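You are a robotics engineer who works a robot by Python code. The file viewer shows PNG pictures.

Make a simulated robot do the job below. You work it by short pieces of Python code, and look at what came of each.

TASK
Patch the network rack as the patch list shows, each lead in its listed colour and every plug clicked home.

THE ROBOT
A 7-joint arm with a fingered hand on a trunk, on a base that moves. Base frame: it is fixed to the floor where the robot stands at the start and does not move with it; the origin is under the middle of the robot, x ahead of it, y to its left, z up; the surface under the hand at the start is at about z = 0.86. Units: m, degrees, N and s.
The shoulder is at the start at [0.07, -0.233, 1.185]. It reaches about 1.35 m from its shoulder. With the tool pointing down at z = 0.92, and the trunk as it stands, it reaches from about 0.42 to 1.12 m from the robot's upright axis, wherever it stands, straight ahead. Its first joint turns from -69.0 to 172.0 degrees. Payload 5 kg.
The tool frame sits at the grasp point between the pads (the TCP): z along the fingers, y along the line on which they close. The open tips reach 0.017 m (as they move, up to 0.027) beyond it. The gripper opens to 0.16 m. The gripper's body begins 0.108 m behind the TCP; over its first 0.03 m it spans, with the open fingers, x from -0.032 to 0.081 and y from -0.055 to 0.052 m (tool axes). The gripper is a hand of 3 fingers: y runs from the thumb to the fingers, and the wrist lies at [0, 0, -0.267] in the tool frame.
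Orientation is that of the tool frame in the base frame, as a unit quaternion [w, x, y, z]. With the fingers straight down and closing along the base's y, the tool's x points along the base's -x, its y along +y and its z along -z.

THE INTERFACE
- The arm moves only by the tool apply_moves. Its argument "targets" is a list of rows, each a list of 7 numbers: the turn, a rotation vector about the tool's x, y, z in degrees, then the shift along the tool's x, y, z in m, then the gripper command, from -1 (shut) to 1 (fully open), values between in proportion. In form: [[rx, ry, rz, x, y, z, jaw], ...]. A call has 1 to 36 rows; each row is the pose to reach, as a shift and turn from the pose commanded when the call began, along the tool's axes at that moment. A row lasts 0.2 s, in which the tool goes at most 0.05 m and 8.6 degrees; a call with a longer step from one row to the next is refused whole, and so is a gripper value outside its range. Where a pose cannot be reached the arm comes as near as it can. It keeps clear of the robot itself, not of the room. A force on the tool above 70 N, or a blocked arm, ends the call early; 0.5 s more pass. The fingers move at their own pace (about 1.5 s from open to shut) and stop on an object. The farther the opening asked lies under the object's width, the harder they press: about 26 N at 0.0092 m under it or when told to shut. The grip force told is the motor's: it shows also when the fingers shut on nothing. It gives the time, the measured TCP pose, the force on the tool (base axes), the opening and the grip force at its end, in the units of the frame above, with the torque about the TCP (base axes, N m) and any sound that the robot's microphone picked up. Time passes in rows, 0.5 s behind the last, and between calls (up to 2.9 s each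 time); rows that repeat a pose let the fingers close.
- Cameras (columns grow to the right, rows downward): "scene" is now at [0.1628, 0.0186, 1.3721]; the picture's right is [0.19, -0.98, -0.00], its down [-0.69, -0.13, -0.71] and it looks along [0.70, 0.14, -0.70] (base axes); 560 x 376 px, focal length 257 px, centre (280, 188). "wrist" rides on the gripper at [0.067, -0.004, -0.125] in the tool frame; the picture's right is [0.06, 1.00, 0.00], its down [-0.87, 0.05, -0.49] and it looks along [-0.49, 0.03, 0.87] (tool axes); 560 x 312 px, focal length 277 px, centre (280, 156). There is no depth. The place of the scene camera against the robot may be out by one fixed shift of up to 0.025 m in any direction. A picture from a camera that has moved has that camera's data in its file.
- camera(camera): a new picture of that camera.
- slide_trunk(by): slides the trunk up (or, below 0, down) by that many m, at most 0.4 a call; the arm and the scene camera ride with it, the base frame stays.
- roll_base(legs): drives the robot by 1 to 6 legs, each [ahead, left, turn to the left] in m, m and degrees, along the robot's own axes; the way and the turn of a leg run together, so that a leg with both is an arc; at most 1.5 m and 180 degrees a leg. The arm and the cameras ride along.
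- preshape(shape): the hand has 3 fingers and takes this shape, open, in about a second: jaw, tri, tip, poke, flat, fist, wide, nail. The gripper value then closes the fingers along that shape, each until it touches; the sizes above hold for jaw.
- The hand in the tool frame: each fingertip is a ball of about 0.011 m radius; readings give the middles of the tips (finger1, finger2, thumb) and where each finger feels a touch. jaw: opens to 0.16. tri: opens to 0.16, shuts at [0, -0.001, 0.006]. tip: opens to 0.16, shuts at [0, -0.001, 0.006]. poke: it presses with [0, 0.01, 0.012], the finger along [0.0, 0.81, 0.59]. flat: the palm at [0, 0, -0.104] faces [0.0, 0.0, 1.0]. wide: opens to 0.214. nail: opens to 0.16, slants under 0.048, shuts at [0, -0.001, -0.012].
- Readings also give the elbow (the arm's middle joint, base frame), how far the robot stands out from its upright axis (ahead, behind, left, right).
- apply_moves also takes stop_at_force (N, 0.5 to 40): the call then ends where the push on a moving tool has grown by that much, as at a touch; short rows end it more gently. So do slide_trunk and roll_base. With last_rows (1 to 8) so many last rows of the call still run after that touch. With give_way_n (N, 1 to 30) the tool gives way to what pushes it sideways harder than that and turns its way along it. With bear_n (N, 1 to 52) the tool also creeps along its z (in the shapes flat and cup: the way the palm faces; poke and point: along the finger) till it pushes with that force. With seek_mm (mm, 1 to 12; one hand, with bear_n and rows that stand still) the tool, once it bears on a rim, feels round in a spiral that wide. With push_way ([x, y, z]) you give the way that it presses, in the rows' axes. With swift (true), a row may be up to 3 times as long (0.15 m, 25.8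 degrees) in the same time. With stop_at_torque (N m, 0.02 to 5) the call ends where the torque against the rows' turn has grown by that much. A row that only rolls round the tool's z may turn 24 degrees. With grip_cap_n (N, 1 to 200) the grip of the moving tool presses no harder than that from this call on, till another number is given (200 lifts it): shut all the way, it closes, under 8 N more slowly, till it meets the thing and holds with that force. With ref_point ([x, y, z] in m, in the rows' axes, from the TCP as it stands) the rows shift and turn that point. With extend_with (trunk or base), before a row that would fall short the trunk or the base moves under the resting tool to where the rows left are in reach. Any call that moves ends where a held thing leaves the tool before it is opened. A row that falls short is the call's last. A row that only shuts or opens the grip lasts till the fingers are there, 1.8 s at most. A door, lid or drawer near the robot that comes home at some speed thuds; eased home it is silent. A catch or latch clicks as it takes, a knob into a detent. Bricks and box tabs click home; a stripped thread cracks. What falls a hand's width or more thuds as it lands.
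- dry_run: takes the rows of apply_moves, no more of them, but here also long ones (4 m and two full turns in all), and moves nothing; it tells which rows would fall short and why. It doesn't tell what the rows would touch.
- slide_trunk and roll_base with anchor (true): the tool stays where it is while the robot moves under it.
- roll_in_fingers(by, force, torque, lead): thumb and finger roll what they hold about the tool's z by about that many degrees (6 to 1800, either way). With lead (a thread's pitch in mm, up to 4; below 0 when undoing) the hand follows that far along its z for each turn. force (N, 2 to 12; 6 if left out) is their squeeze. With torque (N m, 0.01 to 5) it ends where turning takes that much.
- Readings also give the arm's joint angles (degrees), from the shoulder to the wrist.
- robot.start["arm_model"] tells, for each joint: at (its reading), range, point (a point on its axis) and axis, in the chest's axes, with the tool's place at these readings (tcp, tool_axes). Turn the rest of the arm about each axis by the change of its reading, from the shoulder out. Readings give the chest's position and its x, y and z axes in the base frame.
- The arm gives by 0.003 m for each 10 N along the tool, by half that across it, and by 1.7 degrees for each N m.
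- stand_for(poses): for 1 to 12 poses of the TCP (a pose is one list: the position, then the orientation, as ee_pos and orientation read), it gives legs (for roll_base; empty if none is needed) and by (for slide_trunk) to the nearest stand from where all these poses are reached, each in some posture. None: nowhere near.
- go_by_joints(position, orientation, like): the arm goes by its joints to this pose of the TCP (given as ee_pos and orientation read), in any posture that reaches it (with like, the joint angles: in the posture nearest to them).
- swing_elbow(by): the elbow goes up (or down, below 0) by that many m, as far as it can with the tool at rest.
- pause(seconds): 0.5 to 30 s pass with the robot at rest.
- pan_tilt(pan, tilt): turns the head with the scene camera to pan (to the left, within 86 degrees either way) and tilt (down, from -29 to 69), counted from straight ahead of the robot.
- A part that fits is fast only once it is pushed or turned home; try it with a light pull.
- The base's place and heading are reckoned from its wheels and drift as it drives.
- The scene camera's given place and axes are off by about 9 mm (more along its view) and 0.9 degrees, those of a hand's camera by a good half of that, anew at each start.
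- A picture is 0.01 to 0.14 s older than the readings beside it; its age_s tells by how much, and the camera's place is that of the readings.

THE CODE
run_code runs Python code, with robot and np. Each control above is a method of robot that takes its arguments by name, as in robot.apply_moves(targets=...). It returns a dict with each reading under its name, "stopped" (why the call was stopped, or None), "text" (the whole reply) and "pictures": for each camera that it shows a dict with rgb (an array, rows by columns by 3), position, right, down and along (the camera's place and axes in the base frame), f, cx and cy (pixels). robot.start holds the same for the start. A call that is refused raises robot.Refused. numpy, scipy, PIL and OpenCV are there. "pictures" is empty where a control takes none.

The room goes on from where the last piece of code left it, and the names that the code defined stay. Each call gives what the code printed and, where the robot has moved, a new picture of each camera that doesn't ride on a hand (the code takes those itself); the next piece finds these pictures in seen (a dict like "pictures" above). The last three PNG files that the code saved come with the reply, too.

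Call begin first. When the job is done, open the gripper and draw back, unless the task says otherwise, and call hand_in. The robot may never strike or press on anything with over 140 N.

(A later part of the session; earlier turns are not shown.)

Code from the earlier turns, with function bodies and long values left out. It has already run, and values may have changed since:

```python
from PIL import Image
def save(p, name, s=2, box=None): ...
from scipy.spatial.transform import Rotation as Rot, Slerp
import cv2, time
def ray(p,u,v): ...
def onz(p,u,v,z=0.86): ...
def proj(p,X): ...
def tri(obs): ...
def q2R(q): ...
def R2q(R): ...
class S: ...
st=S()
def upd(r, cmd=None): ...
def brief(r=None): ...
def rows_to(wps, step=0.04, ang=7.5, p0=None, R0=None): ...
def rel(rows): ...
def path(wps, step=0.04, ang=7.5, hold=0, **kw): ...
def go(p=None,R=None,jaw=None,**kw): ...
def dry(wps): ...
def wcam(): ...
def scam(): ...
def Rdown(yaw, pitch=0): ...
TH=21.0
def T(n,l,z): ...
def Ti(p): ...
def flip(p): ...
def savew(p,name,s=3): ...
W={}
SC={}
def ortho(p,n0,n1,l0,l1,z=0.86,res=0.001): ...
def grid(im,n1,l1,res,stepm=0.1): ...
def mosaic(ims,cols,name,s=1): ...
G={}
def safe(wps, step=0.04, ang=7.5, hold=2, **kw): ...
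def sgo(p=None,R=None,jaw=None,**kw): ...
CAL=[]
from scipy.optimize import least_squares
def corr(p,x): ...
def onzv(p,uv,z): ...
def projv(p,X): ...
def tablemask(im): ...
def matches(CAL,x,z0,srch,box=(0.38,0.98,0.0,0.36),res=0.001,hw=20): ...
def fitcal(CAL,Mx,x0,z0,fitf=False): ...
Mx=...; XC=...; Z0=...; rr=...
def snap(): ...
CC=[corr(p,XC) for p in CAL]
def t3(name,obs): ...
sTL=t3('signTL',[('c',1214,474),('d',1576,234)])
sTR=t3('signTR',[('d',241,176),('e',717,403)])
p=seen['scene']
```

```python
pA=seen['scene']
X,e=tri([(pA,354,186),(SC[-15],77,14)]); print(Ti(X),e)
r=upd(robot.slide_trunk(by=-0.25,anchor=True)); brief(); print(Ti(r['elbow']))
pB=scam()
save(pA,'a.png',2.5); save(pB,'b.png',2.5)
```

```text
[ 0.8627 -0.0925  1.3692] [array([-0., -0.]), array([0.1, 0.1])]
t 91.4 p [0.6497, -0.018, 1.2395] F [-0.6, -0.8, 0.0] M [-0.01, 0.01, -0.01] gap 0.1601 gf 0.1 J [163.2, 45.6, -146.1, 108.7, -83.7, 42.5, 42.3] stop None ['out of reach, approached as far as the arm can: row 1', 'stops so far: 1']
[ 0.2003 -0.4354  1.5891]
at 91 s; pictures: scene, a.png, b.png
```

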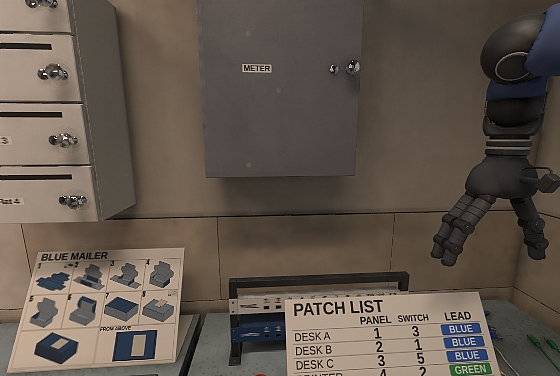

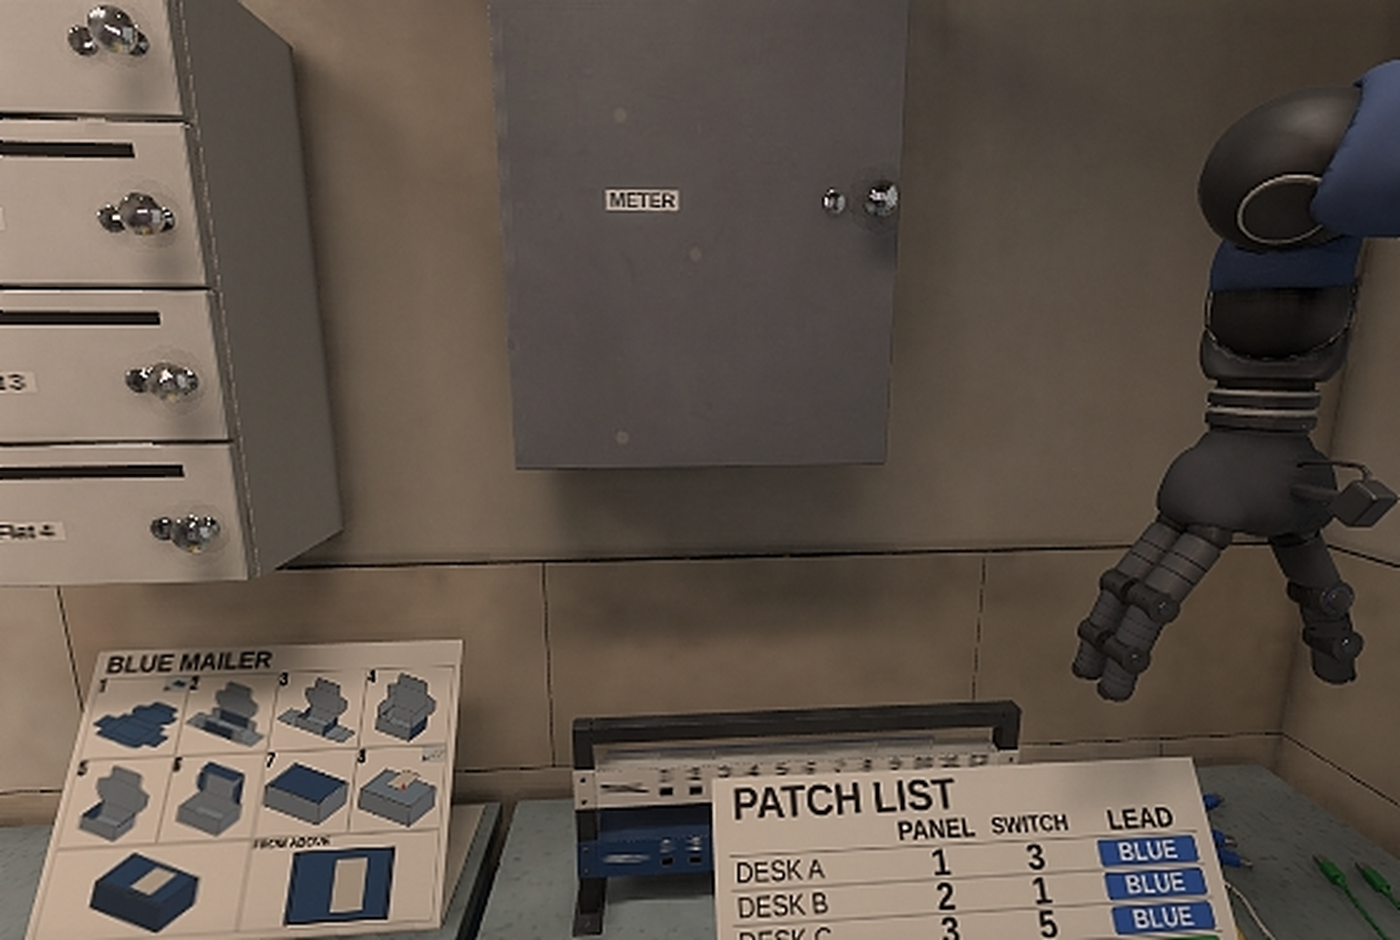

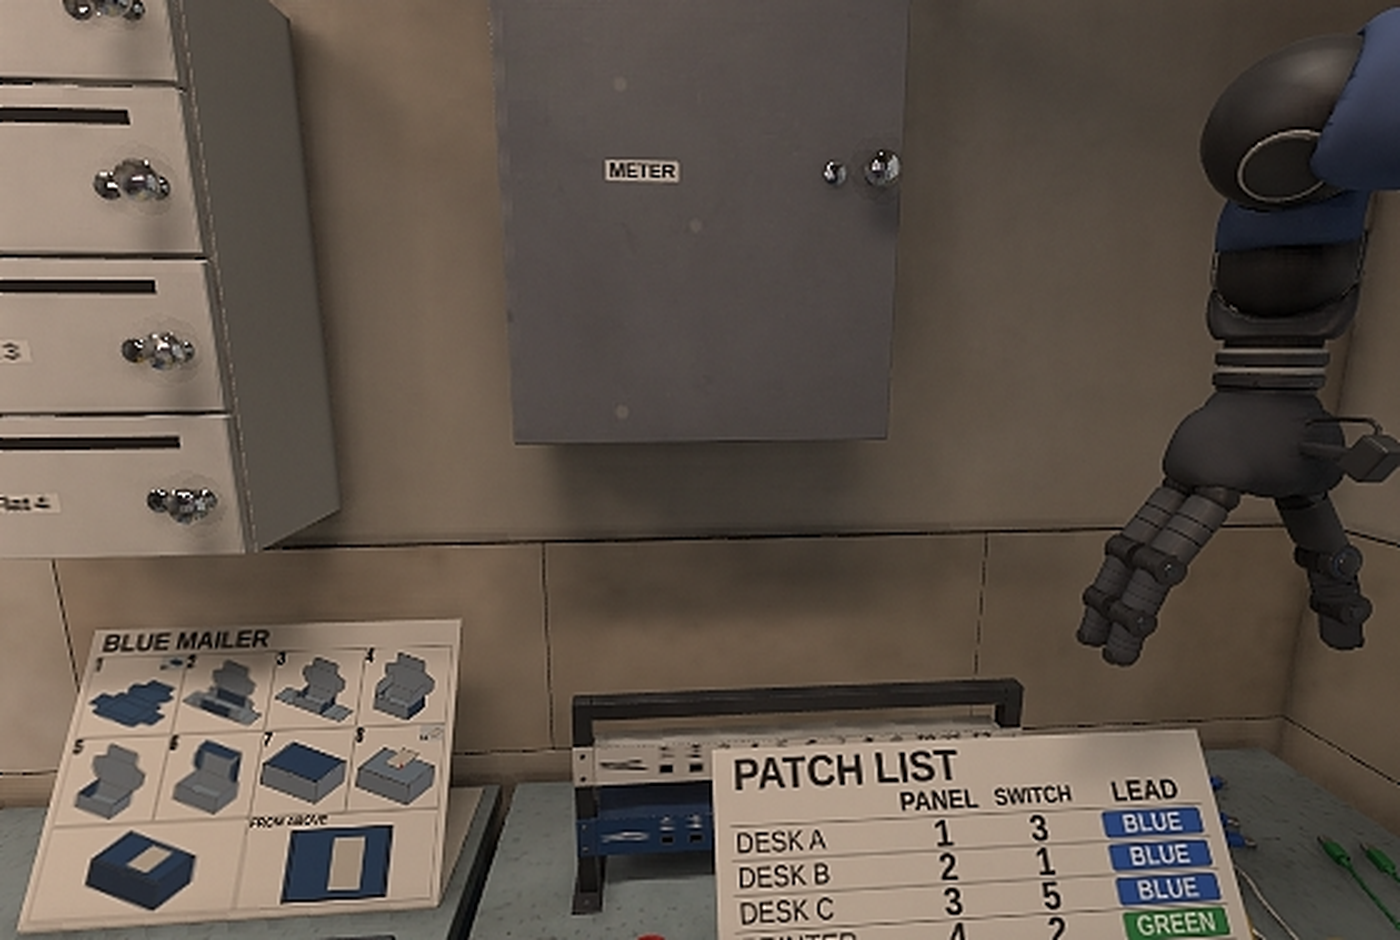

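```python
r=upd(robot.slide_trunk(by=0.06))
sgo(T(0.52,0.05,1.25),Rdown(TH+20)); brief(); print(Ti(st.r['elbow']))
r=upd(robot.pan_tilt(pan=-20,tilt=18))
def gapcmd(g): return float(np.clip(g/0.08-1,-1,1))
ims=[];wims=[]
for shape in ['jaw','tip','nail']:
    r=upd(robot.preshape(shape=shape))
    for g in (0.018,0.0):
        r=go(jaw=gapcmd(g),hold=3); print(shape,g,r['finger_gap'],r['fingertips'])
        p=scam(); u,v=proj(p,st.pm).astype(int); ims.append(np.array(Image.fromarray(p['rgb']).crop((u-60,v-100,u+60,v+30)))); wims.append(wcam()['rgb'])
mosaic(ims,3,'a.png',4); mosaic(wims,2,'b.png',1.5)
```

```text
t 96.0 p [0.4673, 0.2317, 1.2514] F [1.0, -0.4, 0.2] M [0.03, 0.0, -0.02] gap 0.1601 gf 0.1 J [150.9, 34.1, -119.5, 126.4, -67.6, 43.5, 69.2] stop None ['mean force: [-0.36, 0.19, 0.08]', "joints allow a turn about the tool's z of: [100.0, -240.0]", 'stops so far: 1']
[ 0.3035 -0.3327  1.683 ]
jaw 0.018 0.0172 [[0.0152, 0.0193, 0.0064], [-0.0158, 0.0188, 0.006], [0.0003, -0.0208, 0.0048]]
jaw 0.0 0.0 [[0.0153, 0.004, 0.0055], [-0.0149, 0.004, 0.0049], [0.0004, -0.0052, 0.0029]]
tip 0.018 0.0181 [[0.015, 0.0186, 0.0057], [-0.0145, 0.0189, 0.0059], [-0.0001, -0.0208, 0.005]]
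tip 0.0 0.0 [[0.0152, 0.0037, 0.0039], [-0.0151, 0.0035, 0.004], [-0.0004, -0.0048, 0.0019]]
nail 0.018 0.0186 [[0.0155, 0.0201, -0.0122], [-0.0154, 0.0199, -0.0123], [0.0001, -0.0208, -0.0133]]
nail 0.0 0.0 [[0.0152, 0.0025, -0.014], [-0.015, 0.003, -0.0144], [-0.0003, -0.0057, -0.0161]]
at 117 s; pictures: scene, a.png, b.png
```

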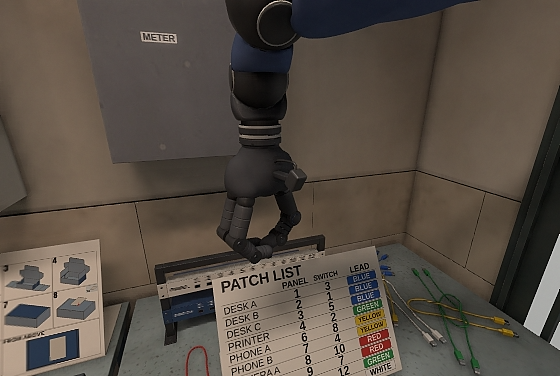

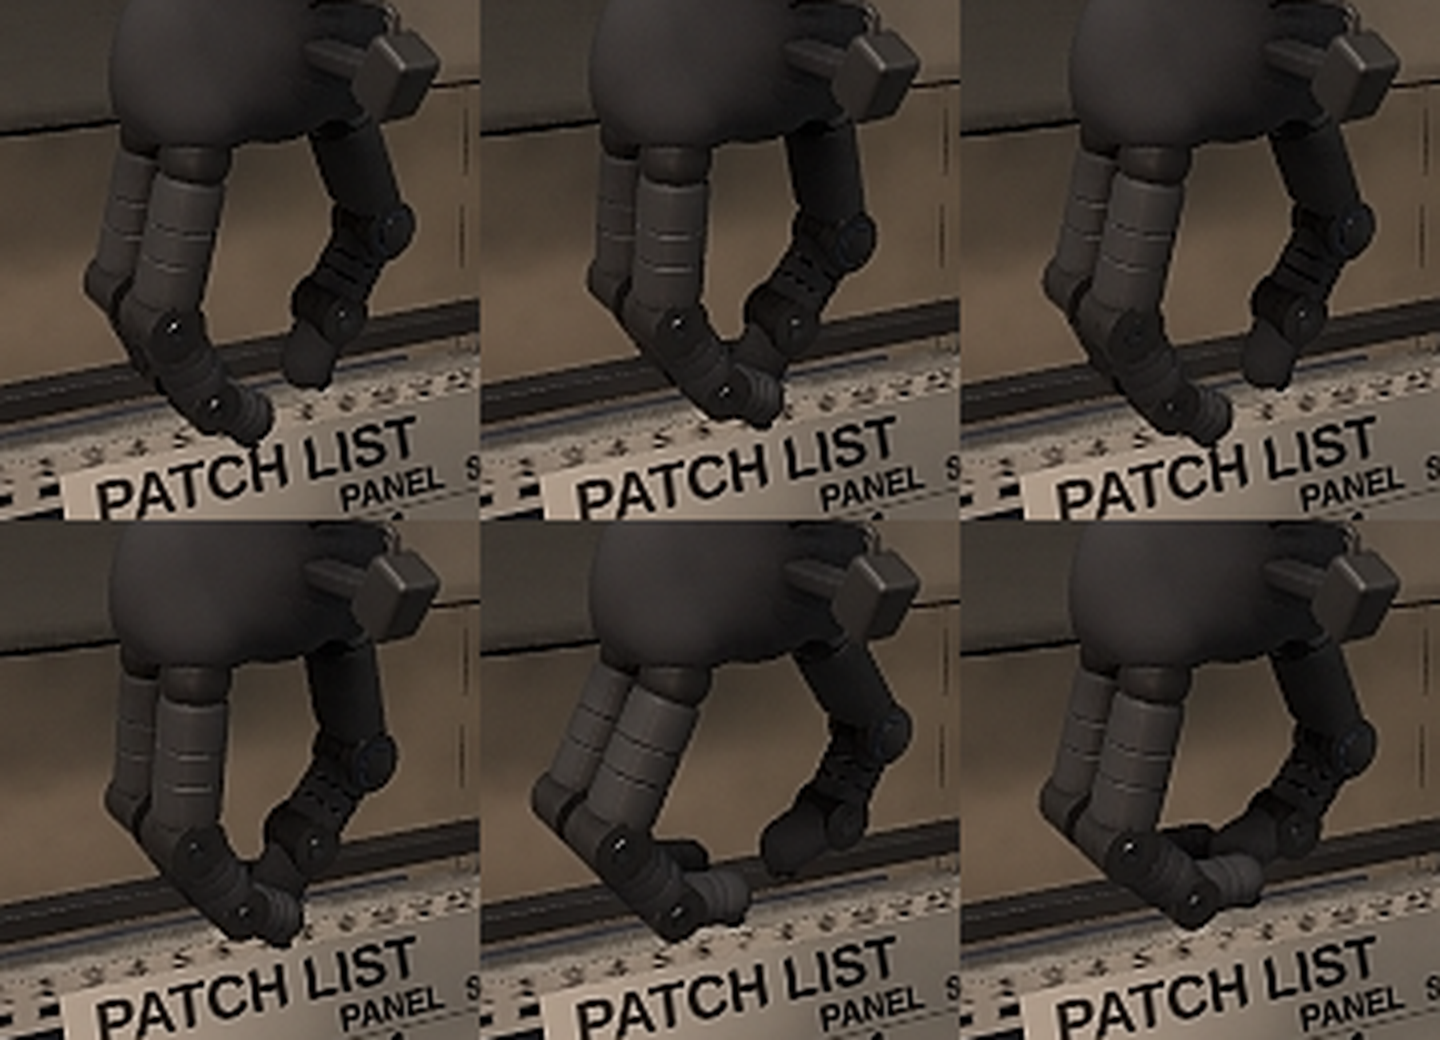

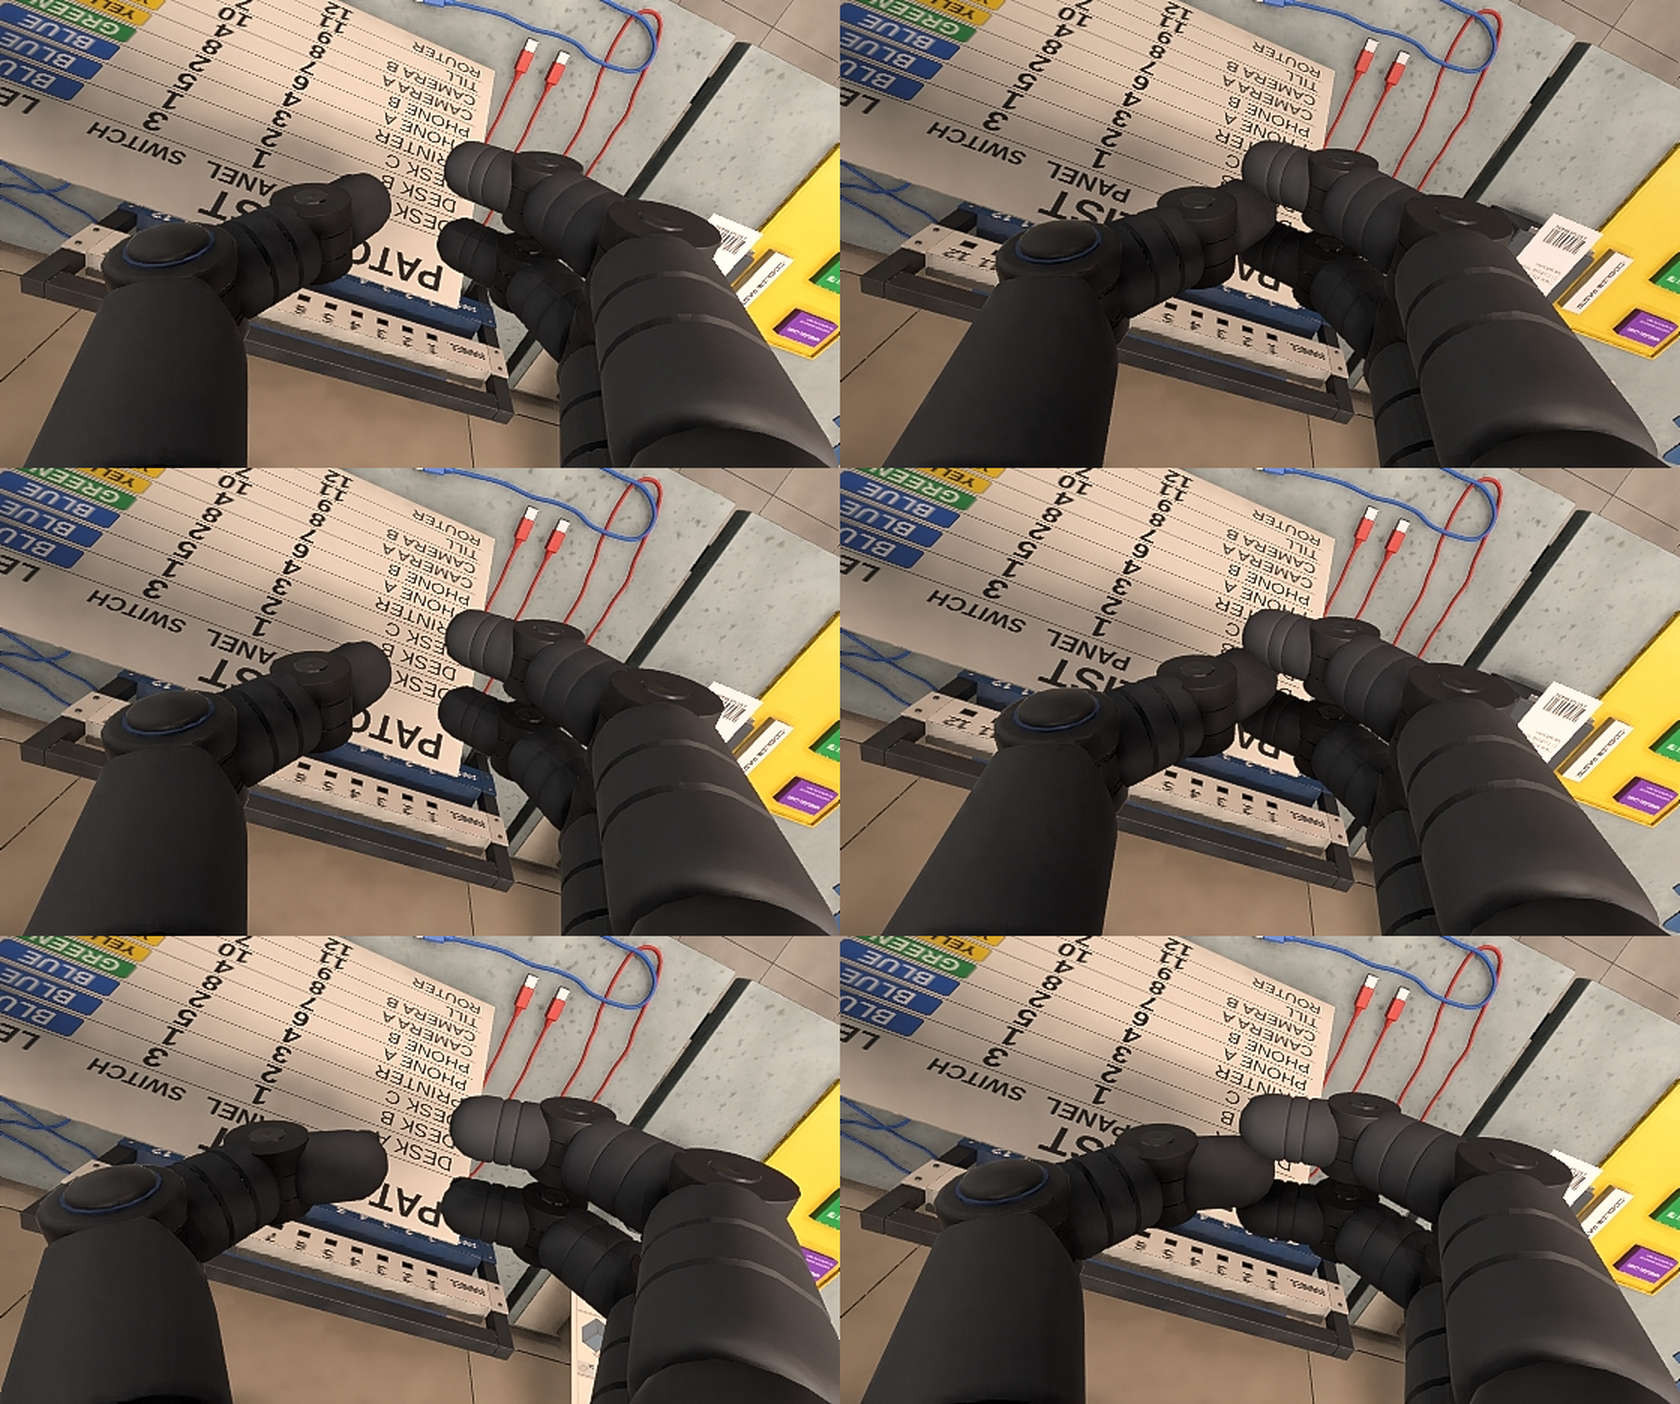

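```python
r=upd(robot.preshape(shape='jaw')); st.jaw=1
r=upd(robot.pan_tilt(pan=-15,tilt=35))
def Rax(v,deg): return Rot.from_rotvec(np.array(v,float)*np.radians(deg))
Ldir=T(0,1,0); Ndir=T(1,0,0)
Rs=Rax(Ldir,12)*Rdown(TH+90)
print(Ti(Rs.apply([0,0,1])))
sgo(T(0.655,-0.072,1.19),Rs,jaw=gapcmd(0.06)); brief(); print(Ti(st.r['elbow']))
W['f']=snap(); save(W['f'],'a.png',3)
for X in (sTL,sTR): print(proj(W['f'],X)*3)
```

```text
[-0.2079  0.     -0.9781]
t 124.1 p [0.6368, 0.1686, 1.1891] F [0.1, -1.0, -0.7] M [0.01, -0.01, 0.03] gap 0.0602 gf 0.0 J [144.0, 31.0, -138.6, 105.4, -71.7, 49.2, -30.7] stop None ['mean force: [0.26, -0.25, -0.2]', "joints allow a turn about the tool's z of: [200.0, -140.0]", 'stops so far: 1']
[ 0.3651 -0.3126  1.6491]
[782.9637 845.1423]
[  833.1063 -1476.7938]
at 124 s; pictures: scene, a.png
```

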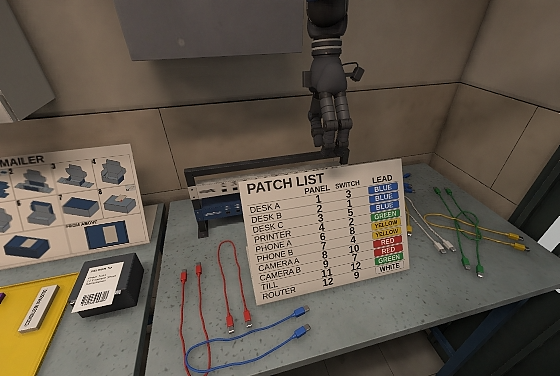

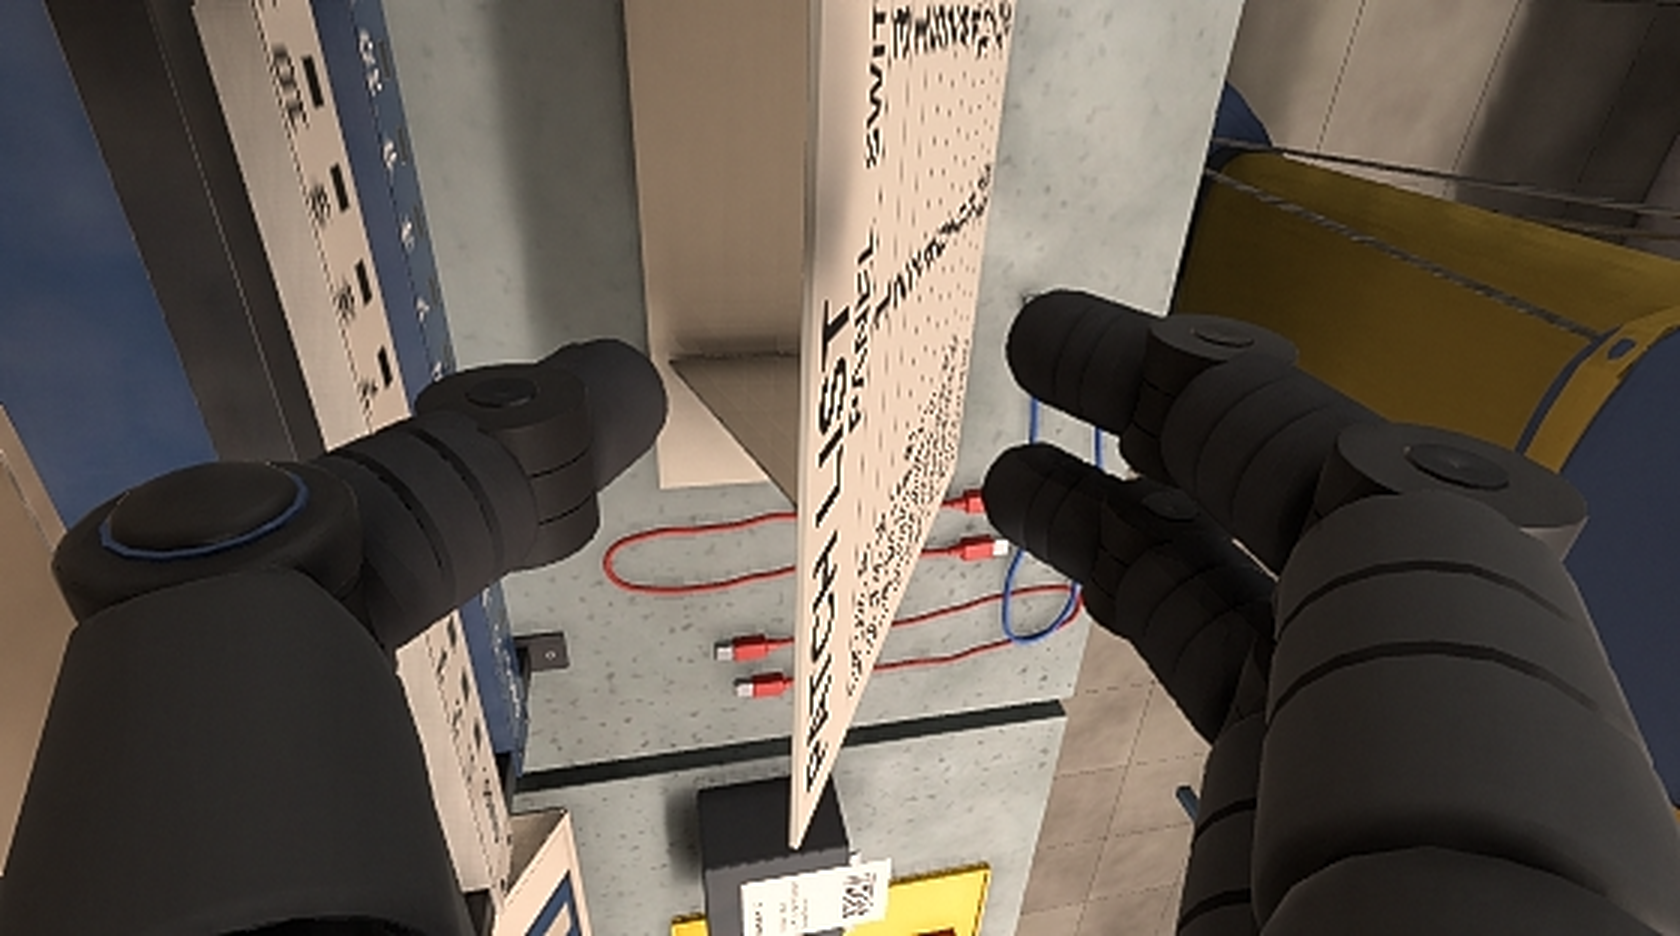

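```python
r=go(T(0.631,-0.072,1.090),step=0.02,stop_at_force=4,hold=2); brief()
r=go(jaw=gapcmd(0.02),hold=2); brief()
r=go(jaw=-1,hold=4,grip_cap_n=10); brief(); print(r['fingertips'])
W['g']=snap(); save(W['g'],'a.png',2)
r=go(st.p+[0,0,0.008],step=0.002,stop_at_force=6,hold=3); brief()
W['h']=snap(); save(W['h'],'b.png',2)
```

```text
t 128.7 p [0.6132, 0.1599, 1.0858] F [-0.3, 0.4, 0.2] M [0.0, 0.01, 0.01] gap 0.0602 gf 0.1 J [135.8, 36.5, -134.4, 112.4, -69.5, 38.6, -23.8] stop None ['mean force: [0.08, 0.32, -0.25]', "joints allow a turn about the tool's z of: [200.0, -150.0]", 'stops so far: 1']
t 130.4 p [0.6134, 0.1598, 1.0859] F [0.1, 0.8, 0.0] M [-0.06, 0.02, 0.0] gap 0.0198 gf 0.0 J [135.8, 36.5, -134.4, 112.4, -69.5, 38.6, -23.9] stop None ['mean force: [-0.2, -0.08, 0.06]', "joints allow a turn about the tool's z of: [200.0, -150.0]", 'stops so far: 1']
t 132.6 p [0.6132, 0.1597, 1.0858] F [-0.4, -0.3, 0.4] M [-0.03, 0.08, 0.02] gap 0.0042 gf 9.8 J [135.8, 36.4, -134.4, 112.4, -69.5, 38.7, -23.9] stop None ['mean force: [-0.82, -0.07, 0.26]', 'touch: [[0.0155, 0.0056, 0.0084], [-0.0148, 0.0062, 0.008], [-0.0001, -0.0001, 0.0007]]', "joints allow a turn about the tool's z of: [200.0, -150.0]", 'stops so far: 1']
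[[0.0144, 0.0138, 0.0061], [-0.0145, 0.0144, 0.0063], [-0.0006, -0.0087, 0.0032]]
t 134.2 p [0.6148, 0.1591, 1.0948] F [0.2, 0.3, -0.7] M [0.02, 0.01, 0.0] gap 0.0039 gf 10.1 J [136.4, 36.3, -134.1, 112.0, -70.1, 39.4, -24.2] stop None ['mean force: [0.24, 0.35, -1.42]', 'touch: [[0.0152, 0.0049, 0.008], [-0.0158, 0.005, 0.0079], [0.0005, 0.0015, 0.0019]]', "joints allow a turn about the tool's z of: [200.0, -150.0]", 'stops so far: 1']
at 134 s; pictures: scene, a.png, b.png
```

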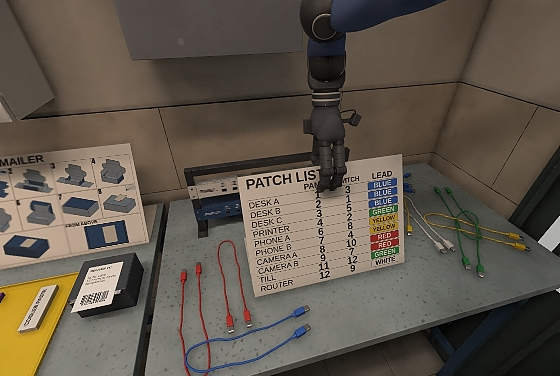

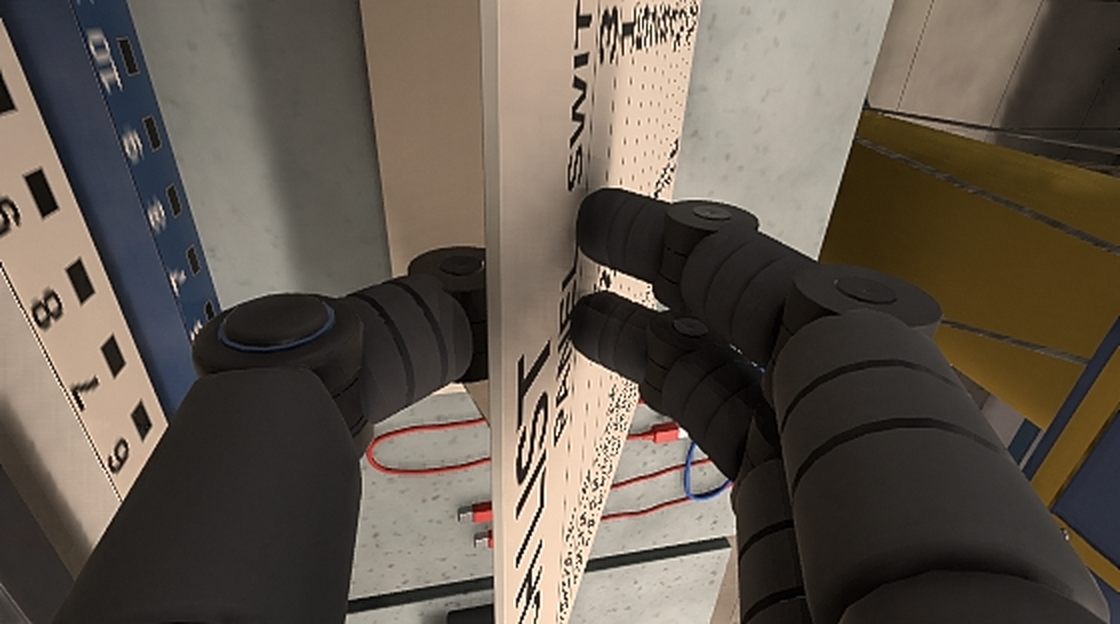

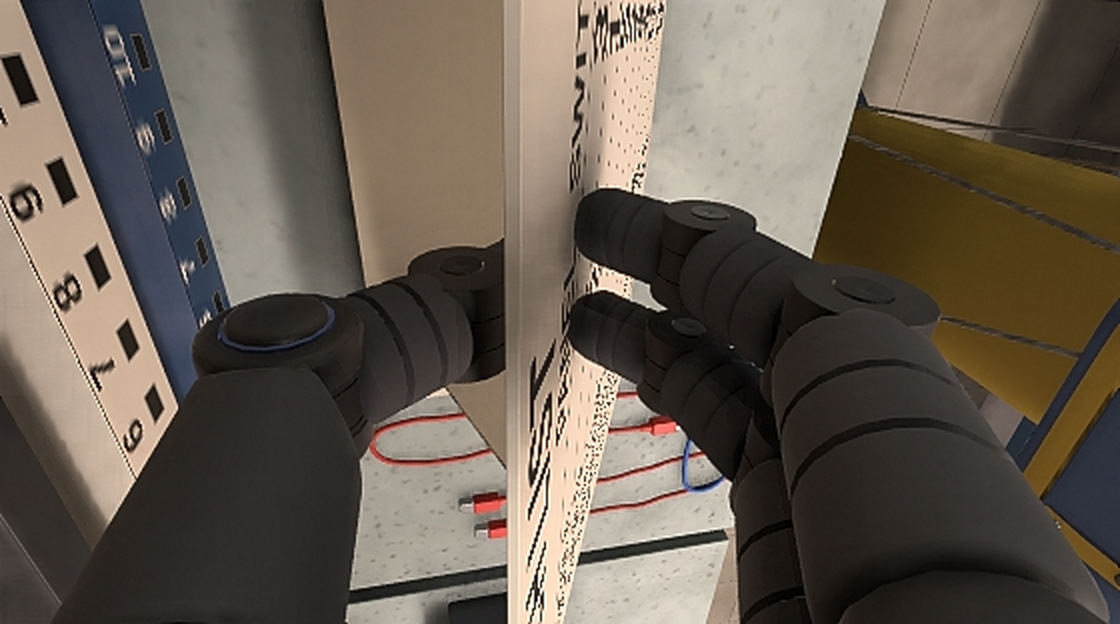

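```python
SIGN_GRIP=T(0.631,-0.072,1.088)
r=go(hold=3,grip_cap_n=200); brief()
r=path([(T(0.598,-0.072,1.110),Rs,-1),(T(0.565,-0.072,1.122),Rs,-1),(T(0.56,-0.072,1.16),Rs,-1)],step=0.008,stop_at_force=8,hold=4); brief()
W['h']=snap(); save(W['h'],'b.png',2)
```

```text
t 135.1 p [0.6146, 0.159, 1.0947] F [-0.5, -0.3, -2.5] M [-0.03, 0.12, -0.02] gap 0.0028 gf 26.3 J [136.3, 36.2, -134.2, 111.9, -70.1, 39.6, -24.3] stop None ['mean force: [-0.26, 0.01, -1.68]', 'touch: [[0.0152, 0.0046, 0.0075], [-0.0148, 0.0051, 0.0067], [0.0, 0.0014, 0.0018]]', "joints allow a turn about the tool's z of: [200.0, -150.0]", 'stops so far: 1']
t 140.4 p [0.5499, 0.1339, 1.1573] F [0.3, -0.2, -2.0] M [0.04, -0.01, 0.01] gap 0.0024 gf 25.8 J [144.1, 39.7, -131.9, 119.9, -73.0, 43.7, -20.6] stop None ['mean force: [0.04, -0.2, -2.64]', 'touch: [[0.0149, 0.0048, 0.0062], [-0.0159, 0.0051, 0.0051], [-0.0003, 0.0022, 0.0035]]', "joints allow a turn about the tool's z of: [190.0, -150.0]", 'stops so far: 1']
at 140 s; pictures: scene, b.png
```

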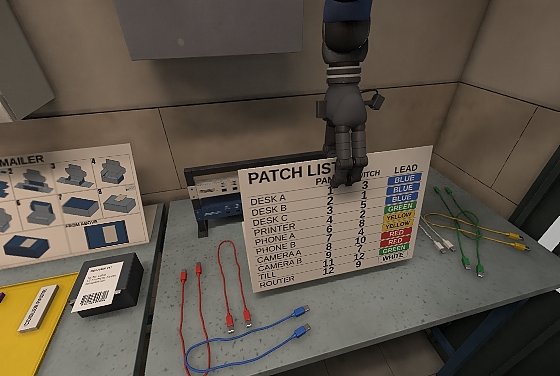

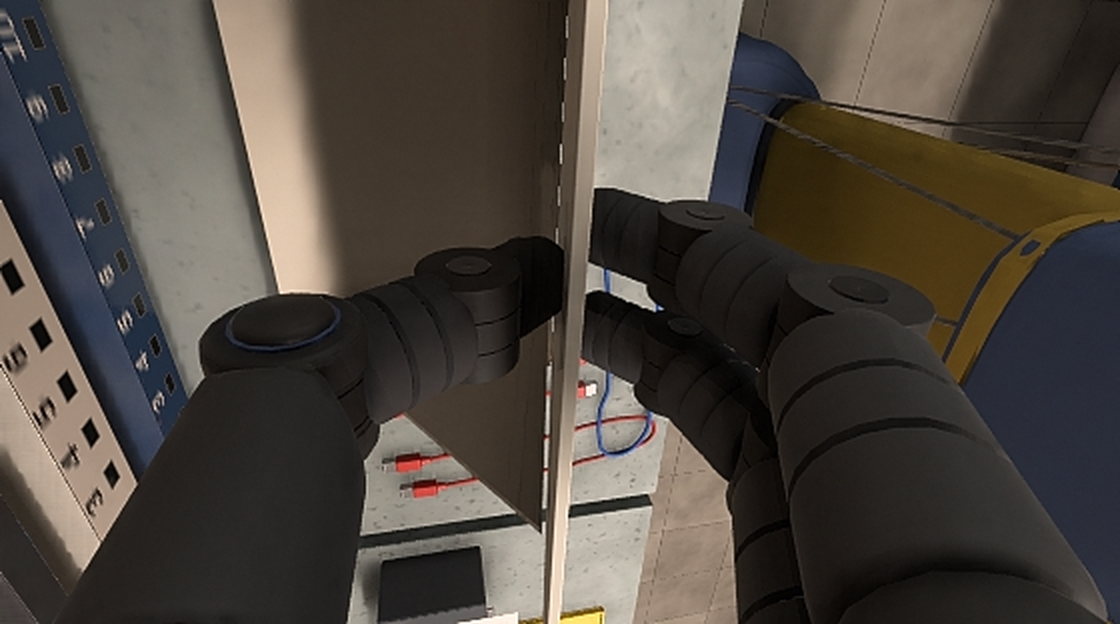

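```python
r=sgo(T(0.53,0.0,1.24),step=0.02); brief()
G3={}
for pan,tilt in [(86,15),(-86,15),(55,30)]:
    r=upd(robot.pan_tilt(pan=pan,tilt=tilt)); G3[(pan,tilt)]=scam()
save(G3[(86,15)],'a.png',2.5); save(G3[(-86,15)],'b.png',2.5)
Image.fromarray(grid(ortho(G3[(55,30)],0.2,1.1,0.2,1.9),1.1,1.9,0.001)).save('c.png')
```

```text
t 142.3 p [0.4927, 0.1909, 1.2378] F [0.6, 0.3, -2.6] M [0.04, -0.01, -0.03] gap 0.0021 gf 25.8 J [148.1, 34.9, -124.8, 119.9, -73.7, 52.4, -14.0] stop None ['mean force: [0.08, 0.19, -2.47]', 'touch: [[0.0144, 0.0053, 0.0069], [-0.0152, 0.005, 0.005], [-0.0002, 0.0013, 0.0031]]', "joints allow a turn about the tool's z of: [180.0, -160.0]", 'stops so far: 1']
at 150 s; pictures: scene, a.png, b.png, c.png
```

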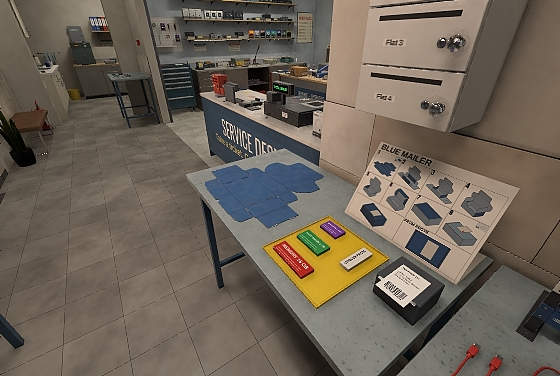

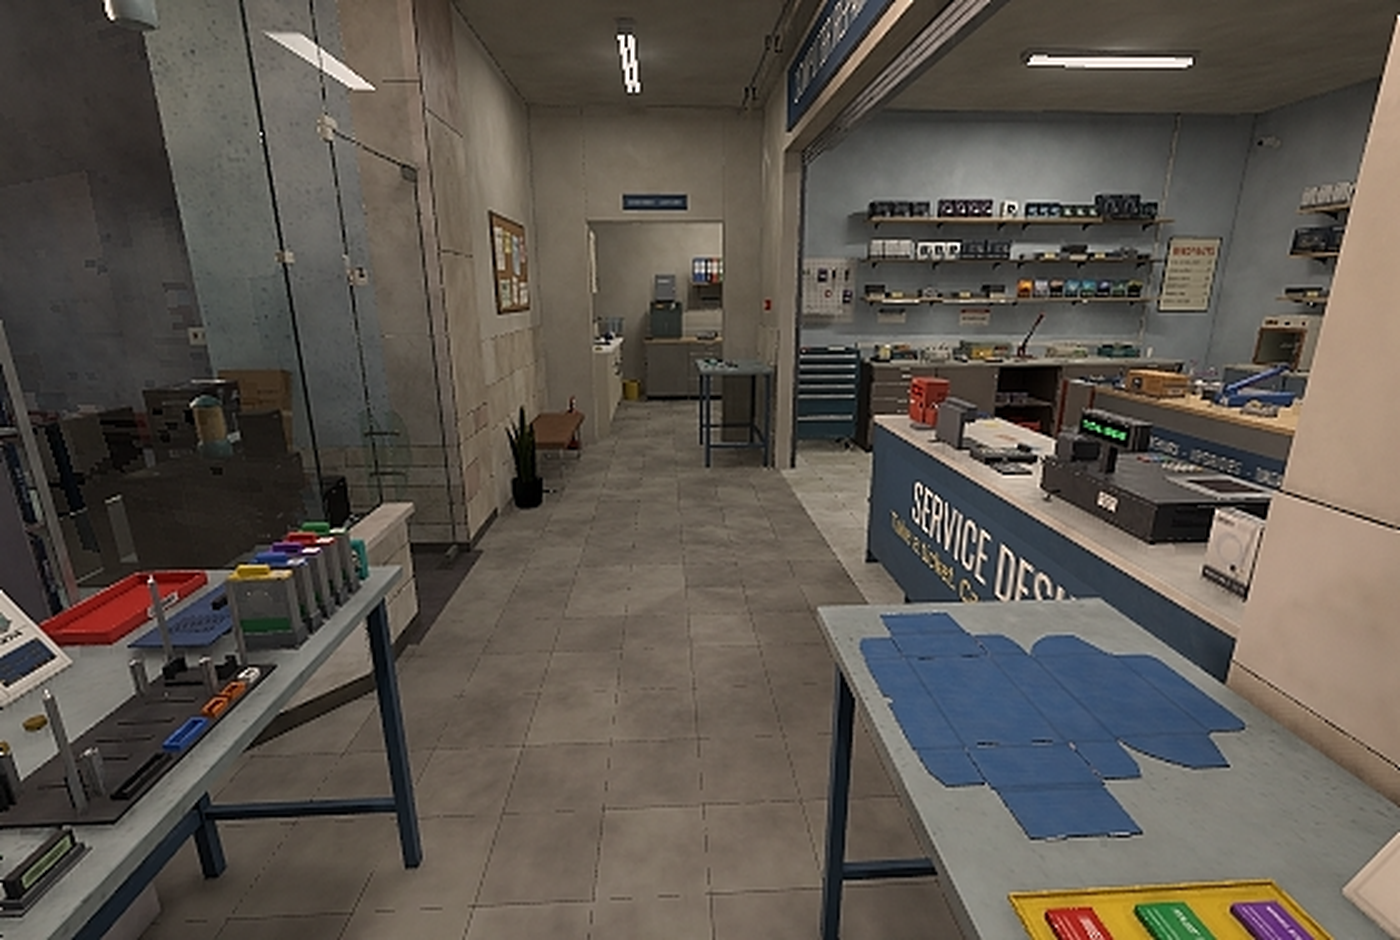

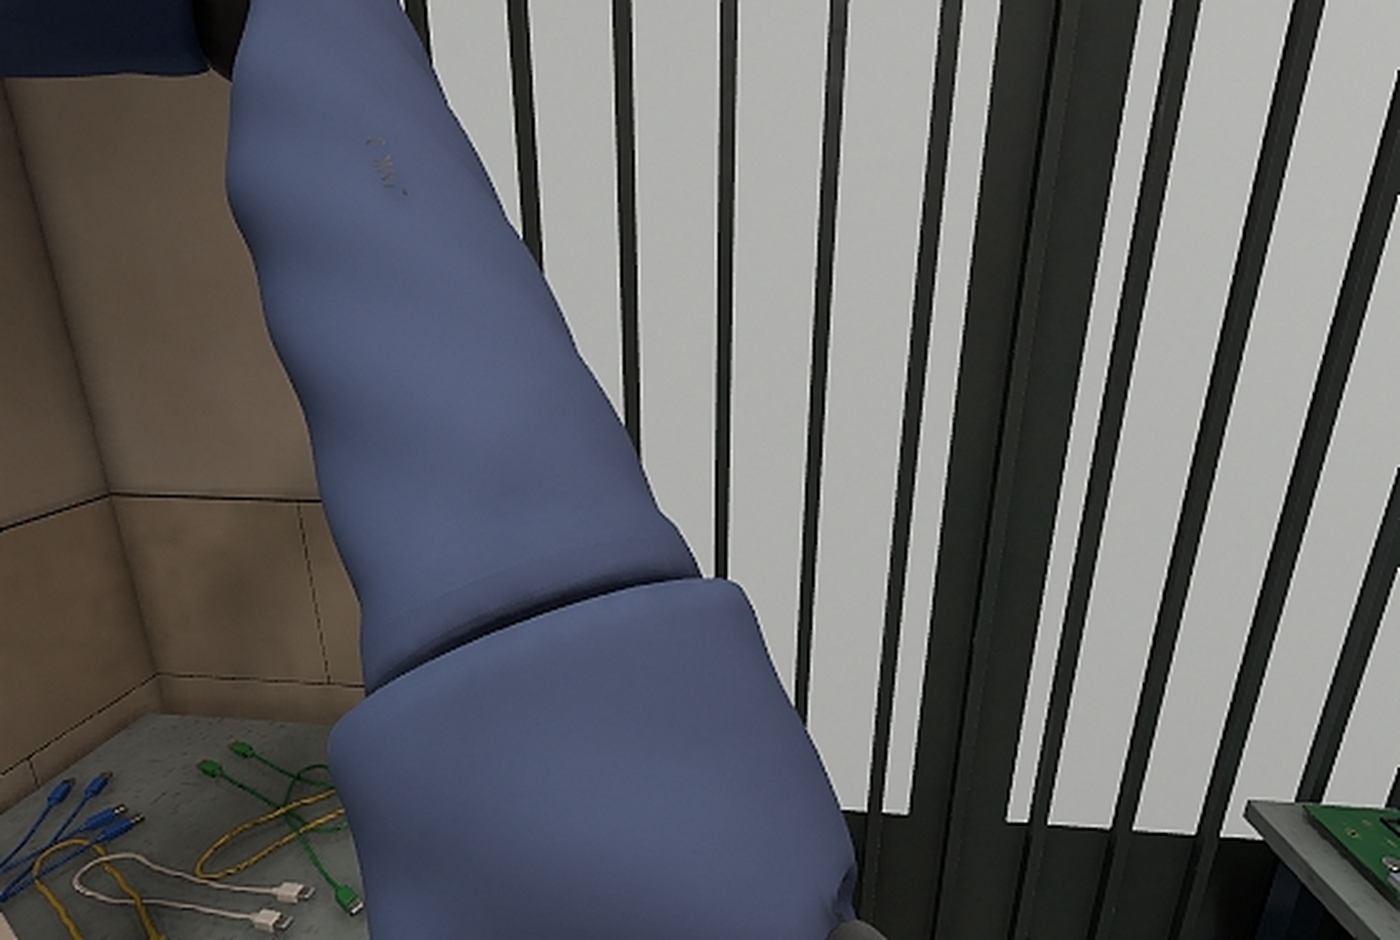

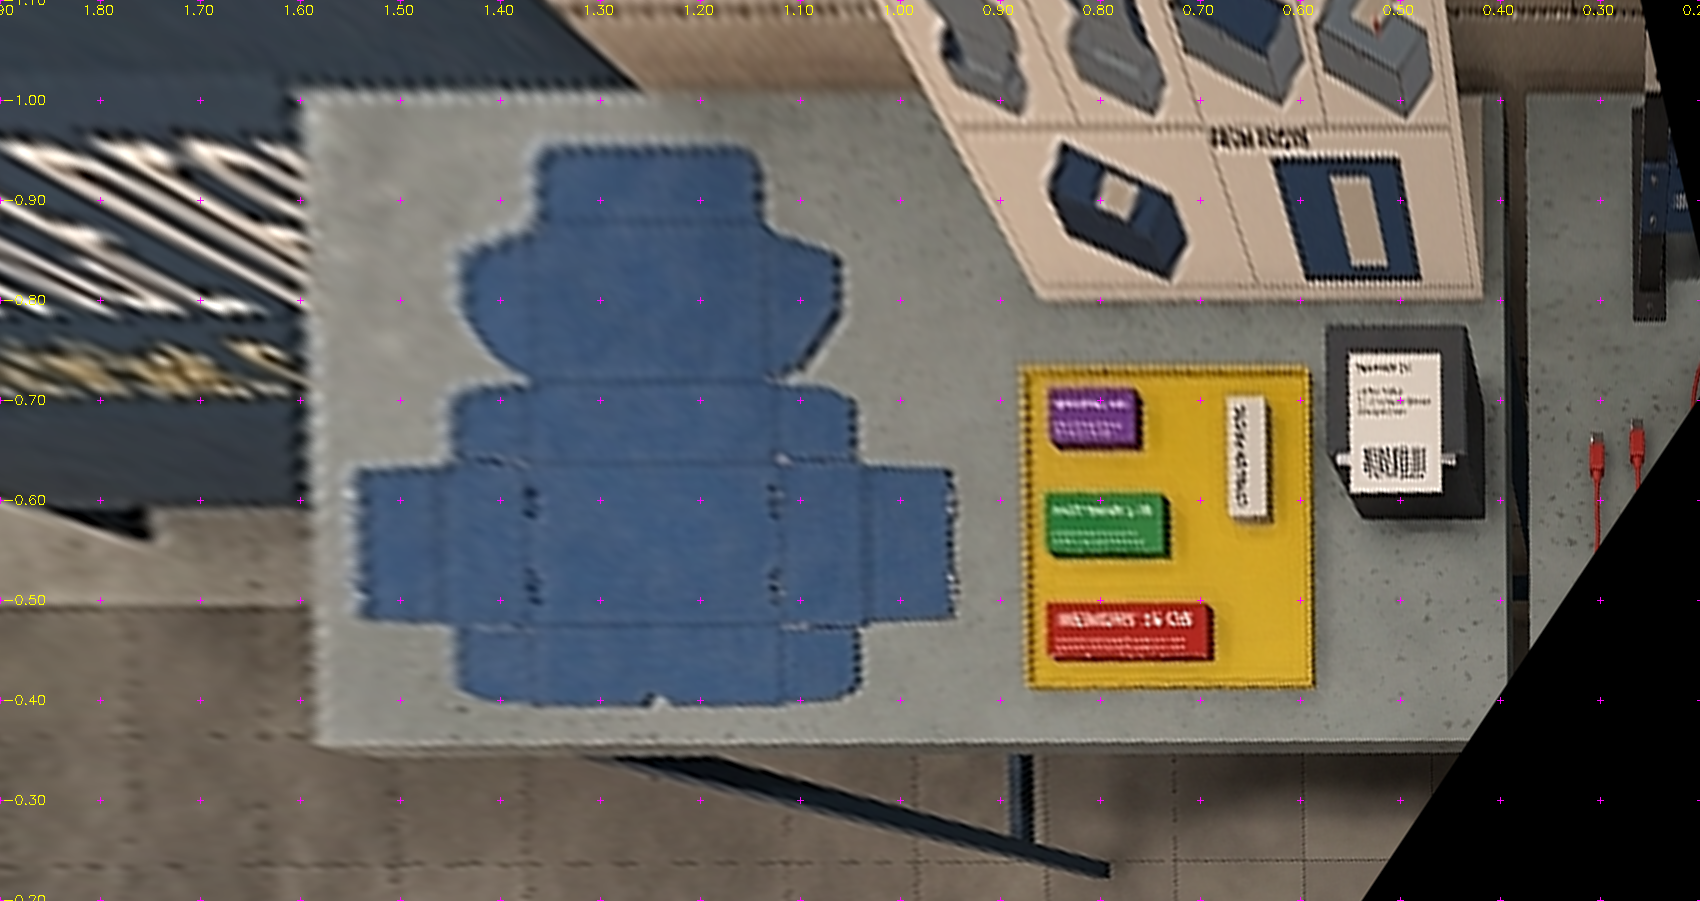

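```python
o,d=ray(pA,343/2.5,528/2.5); oo,dd=Ti(o),Ti(d); Xw=oo+dd*(1.02-oo[0])/dd[0]
o,d=ray(pA,247/2.5,578/2.5); oo,dd=Ti(o),Ti(d); print('mailbox',Xw,oo+dd*(Xw[2]-oo[2])/dd[2])
p=G3[(86,15)]; print('table behind',Ti(onz(p,400/2.5,568/2.5)),Ti(onz(p,15/2.5,935/2.5)))
print('desk',Ti(onz(p,868/2.5,560/2.5,0)),Ti(onz(p,905/2.5,600/2.5,0)))
r=upd(robot.slide_trunk(by=0.06))
r=sgo(T(0.49,0.0,1.29),step=0.02); brief()
r=upd(robot.roll_base(legs=[[0,0.7,0]])); brief(); print(Ti([*r['robot x, y, heading'][:2],0]),r['robot x, y, heading'])
r=upd(robot.pan_tilt(pan=40,tilt=35))
```

```text
mailbox [1.02   0.59   1.2668] [0.8244 0.5961 1.2668]
table behind [-0.6555  1.8553  0.86  ] [-0.6771  0.8795  0.86  ]
desk [1.215 3.844 0.   ] [1.2464 3.3093 0.    ]
t 152.5 p [0.4583, 0.1767, 1.2915] F [-0.7, 0.7, -3.7] M [0.02, 0.0, 0.0] gap 0.002 gf 25.5 J [148.5, 37.5, -122.2, 125.2, -72.7, 52.1, -9.1] stop None ['mean force: [-0.29, -0.33, -2.45]', 'touch: [[0.0147, 0.0037, 0.0043], [-0.0153, 0.0058, 0.0051], [-0.0001, 0.0009, 0.0036]]', "joints allow a turn about the tool's z of: [180.0, -160.0]", 'stops so far: 1']
t 156.7 p [0.1874, 0.828, 1.2901] F [-0.4, 0.0, -3.2] M [0.0, 0.02, -0.01] gap 0.002 gf 25.6 J [148.5, 37.4, -122.2, 125.2, -72.7, 52.1, -9.1] stop None ['touch: [[0.015, 0.0045, 0.0045], [-0.0157, 0.0051, 0.0054], [-0.0006, 0.0019, 0.0036]]', 'stops so far: 1']
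[-0.0454  0.8879  0.    ] [-0.3606, 0.8127, 21.8]
at 158 s; pictures: scene
```

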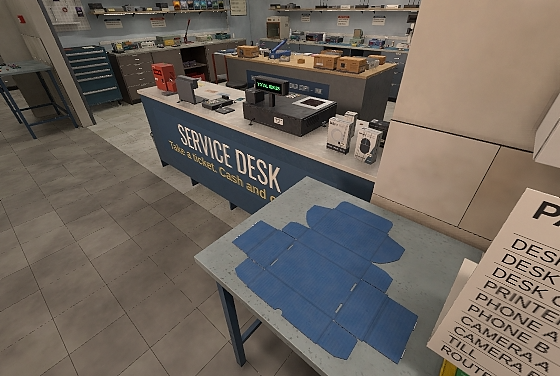

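```python
r=upd(robot.roll_base(legs=[[0.03,0.85,0]])); brief(); print(Ti([*r['robot x, y, heading'][:2],0]),r['robot x, y, heading'])
Rs2=Rax([0,0,1],90)*Rs
print(Ti(st.p))
r=sgo(T(0.58,1.54,1.29),Rs2,step=0.02,ang=4); brief()
r=upd(robot.pan_tilt(pan=-10,tilt=40)); p=scam()
w=snap(); save(w,'a.png',2)
Image.fromarray(grid(ortho(p,0.3,1.3,1.0,1.9,Z0),1.3,1.9,0.001)).save('c.png')
```

```text
t 162.4 p [-0.1163, 1.6314, 1.2904] F [1.4, -0.1, -2.9] M [0.0, 0.03, 0.0] gap 0.0022 gf 25.9 J [148.5, 37.6, -122.3, 125.2, -72.7, 52.0, -9.1] stop None ['touch: [[0.0146, 0.0042, 0.0048], [-0.0154, 0.0048, 0.0048], [0.0001, 0.001, 0.0036]]', 'stops so far: 1']
[-0.0509  1.7342  0.    ] [-0.669, 1.6008, 23.3]
[0.4761 1.5647 1.2904]
t 168.6 p [-0.0123, 1.6463, 1.2902] F [-0.2, -0.1, -3.1] M [0.04, 0.03, 0.01] gap 0.0023 gf 26.1 J [152.3, 26.1, -133.4, 118.6, -71.7, 40.8, -104.1] stop None ['mean force: [0.11, 0.11, -2.58]', 'touch: [[0.0155, 0.0032, 0.005], [-0.0146, 0.0043, 0.0052], [0.0003, 0.001, 0.0038]]', "joints allow a turn about the tool's z of: [270.0, -70.0]", 'stops so far: 1']
at 170 s; pictures: scene, a.png, c.png
```

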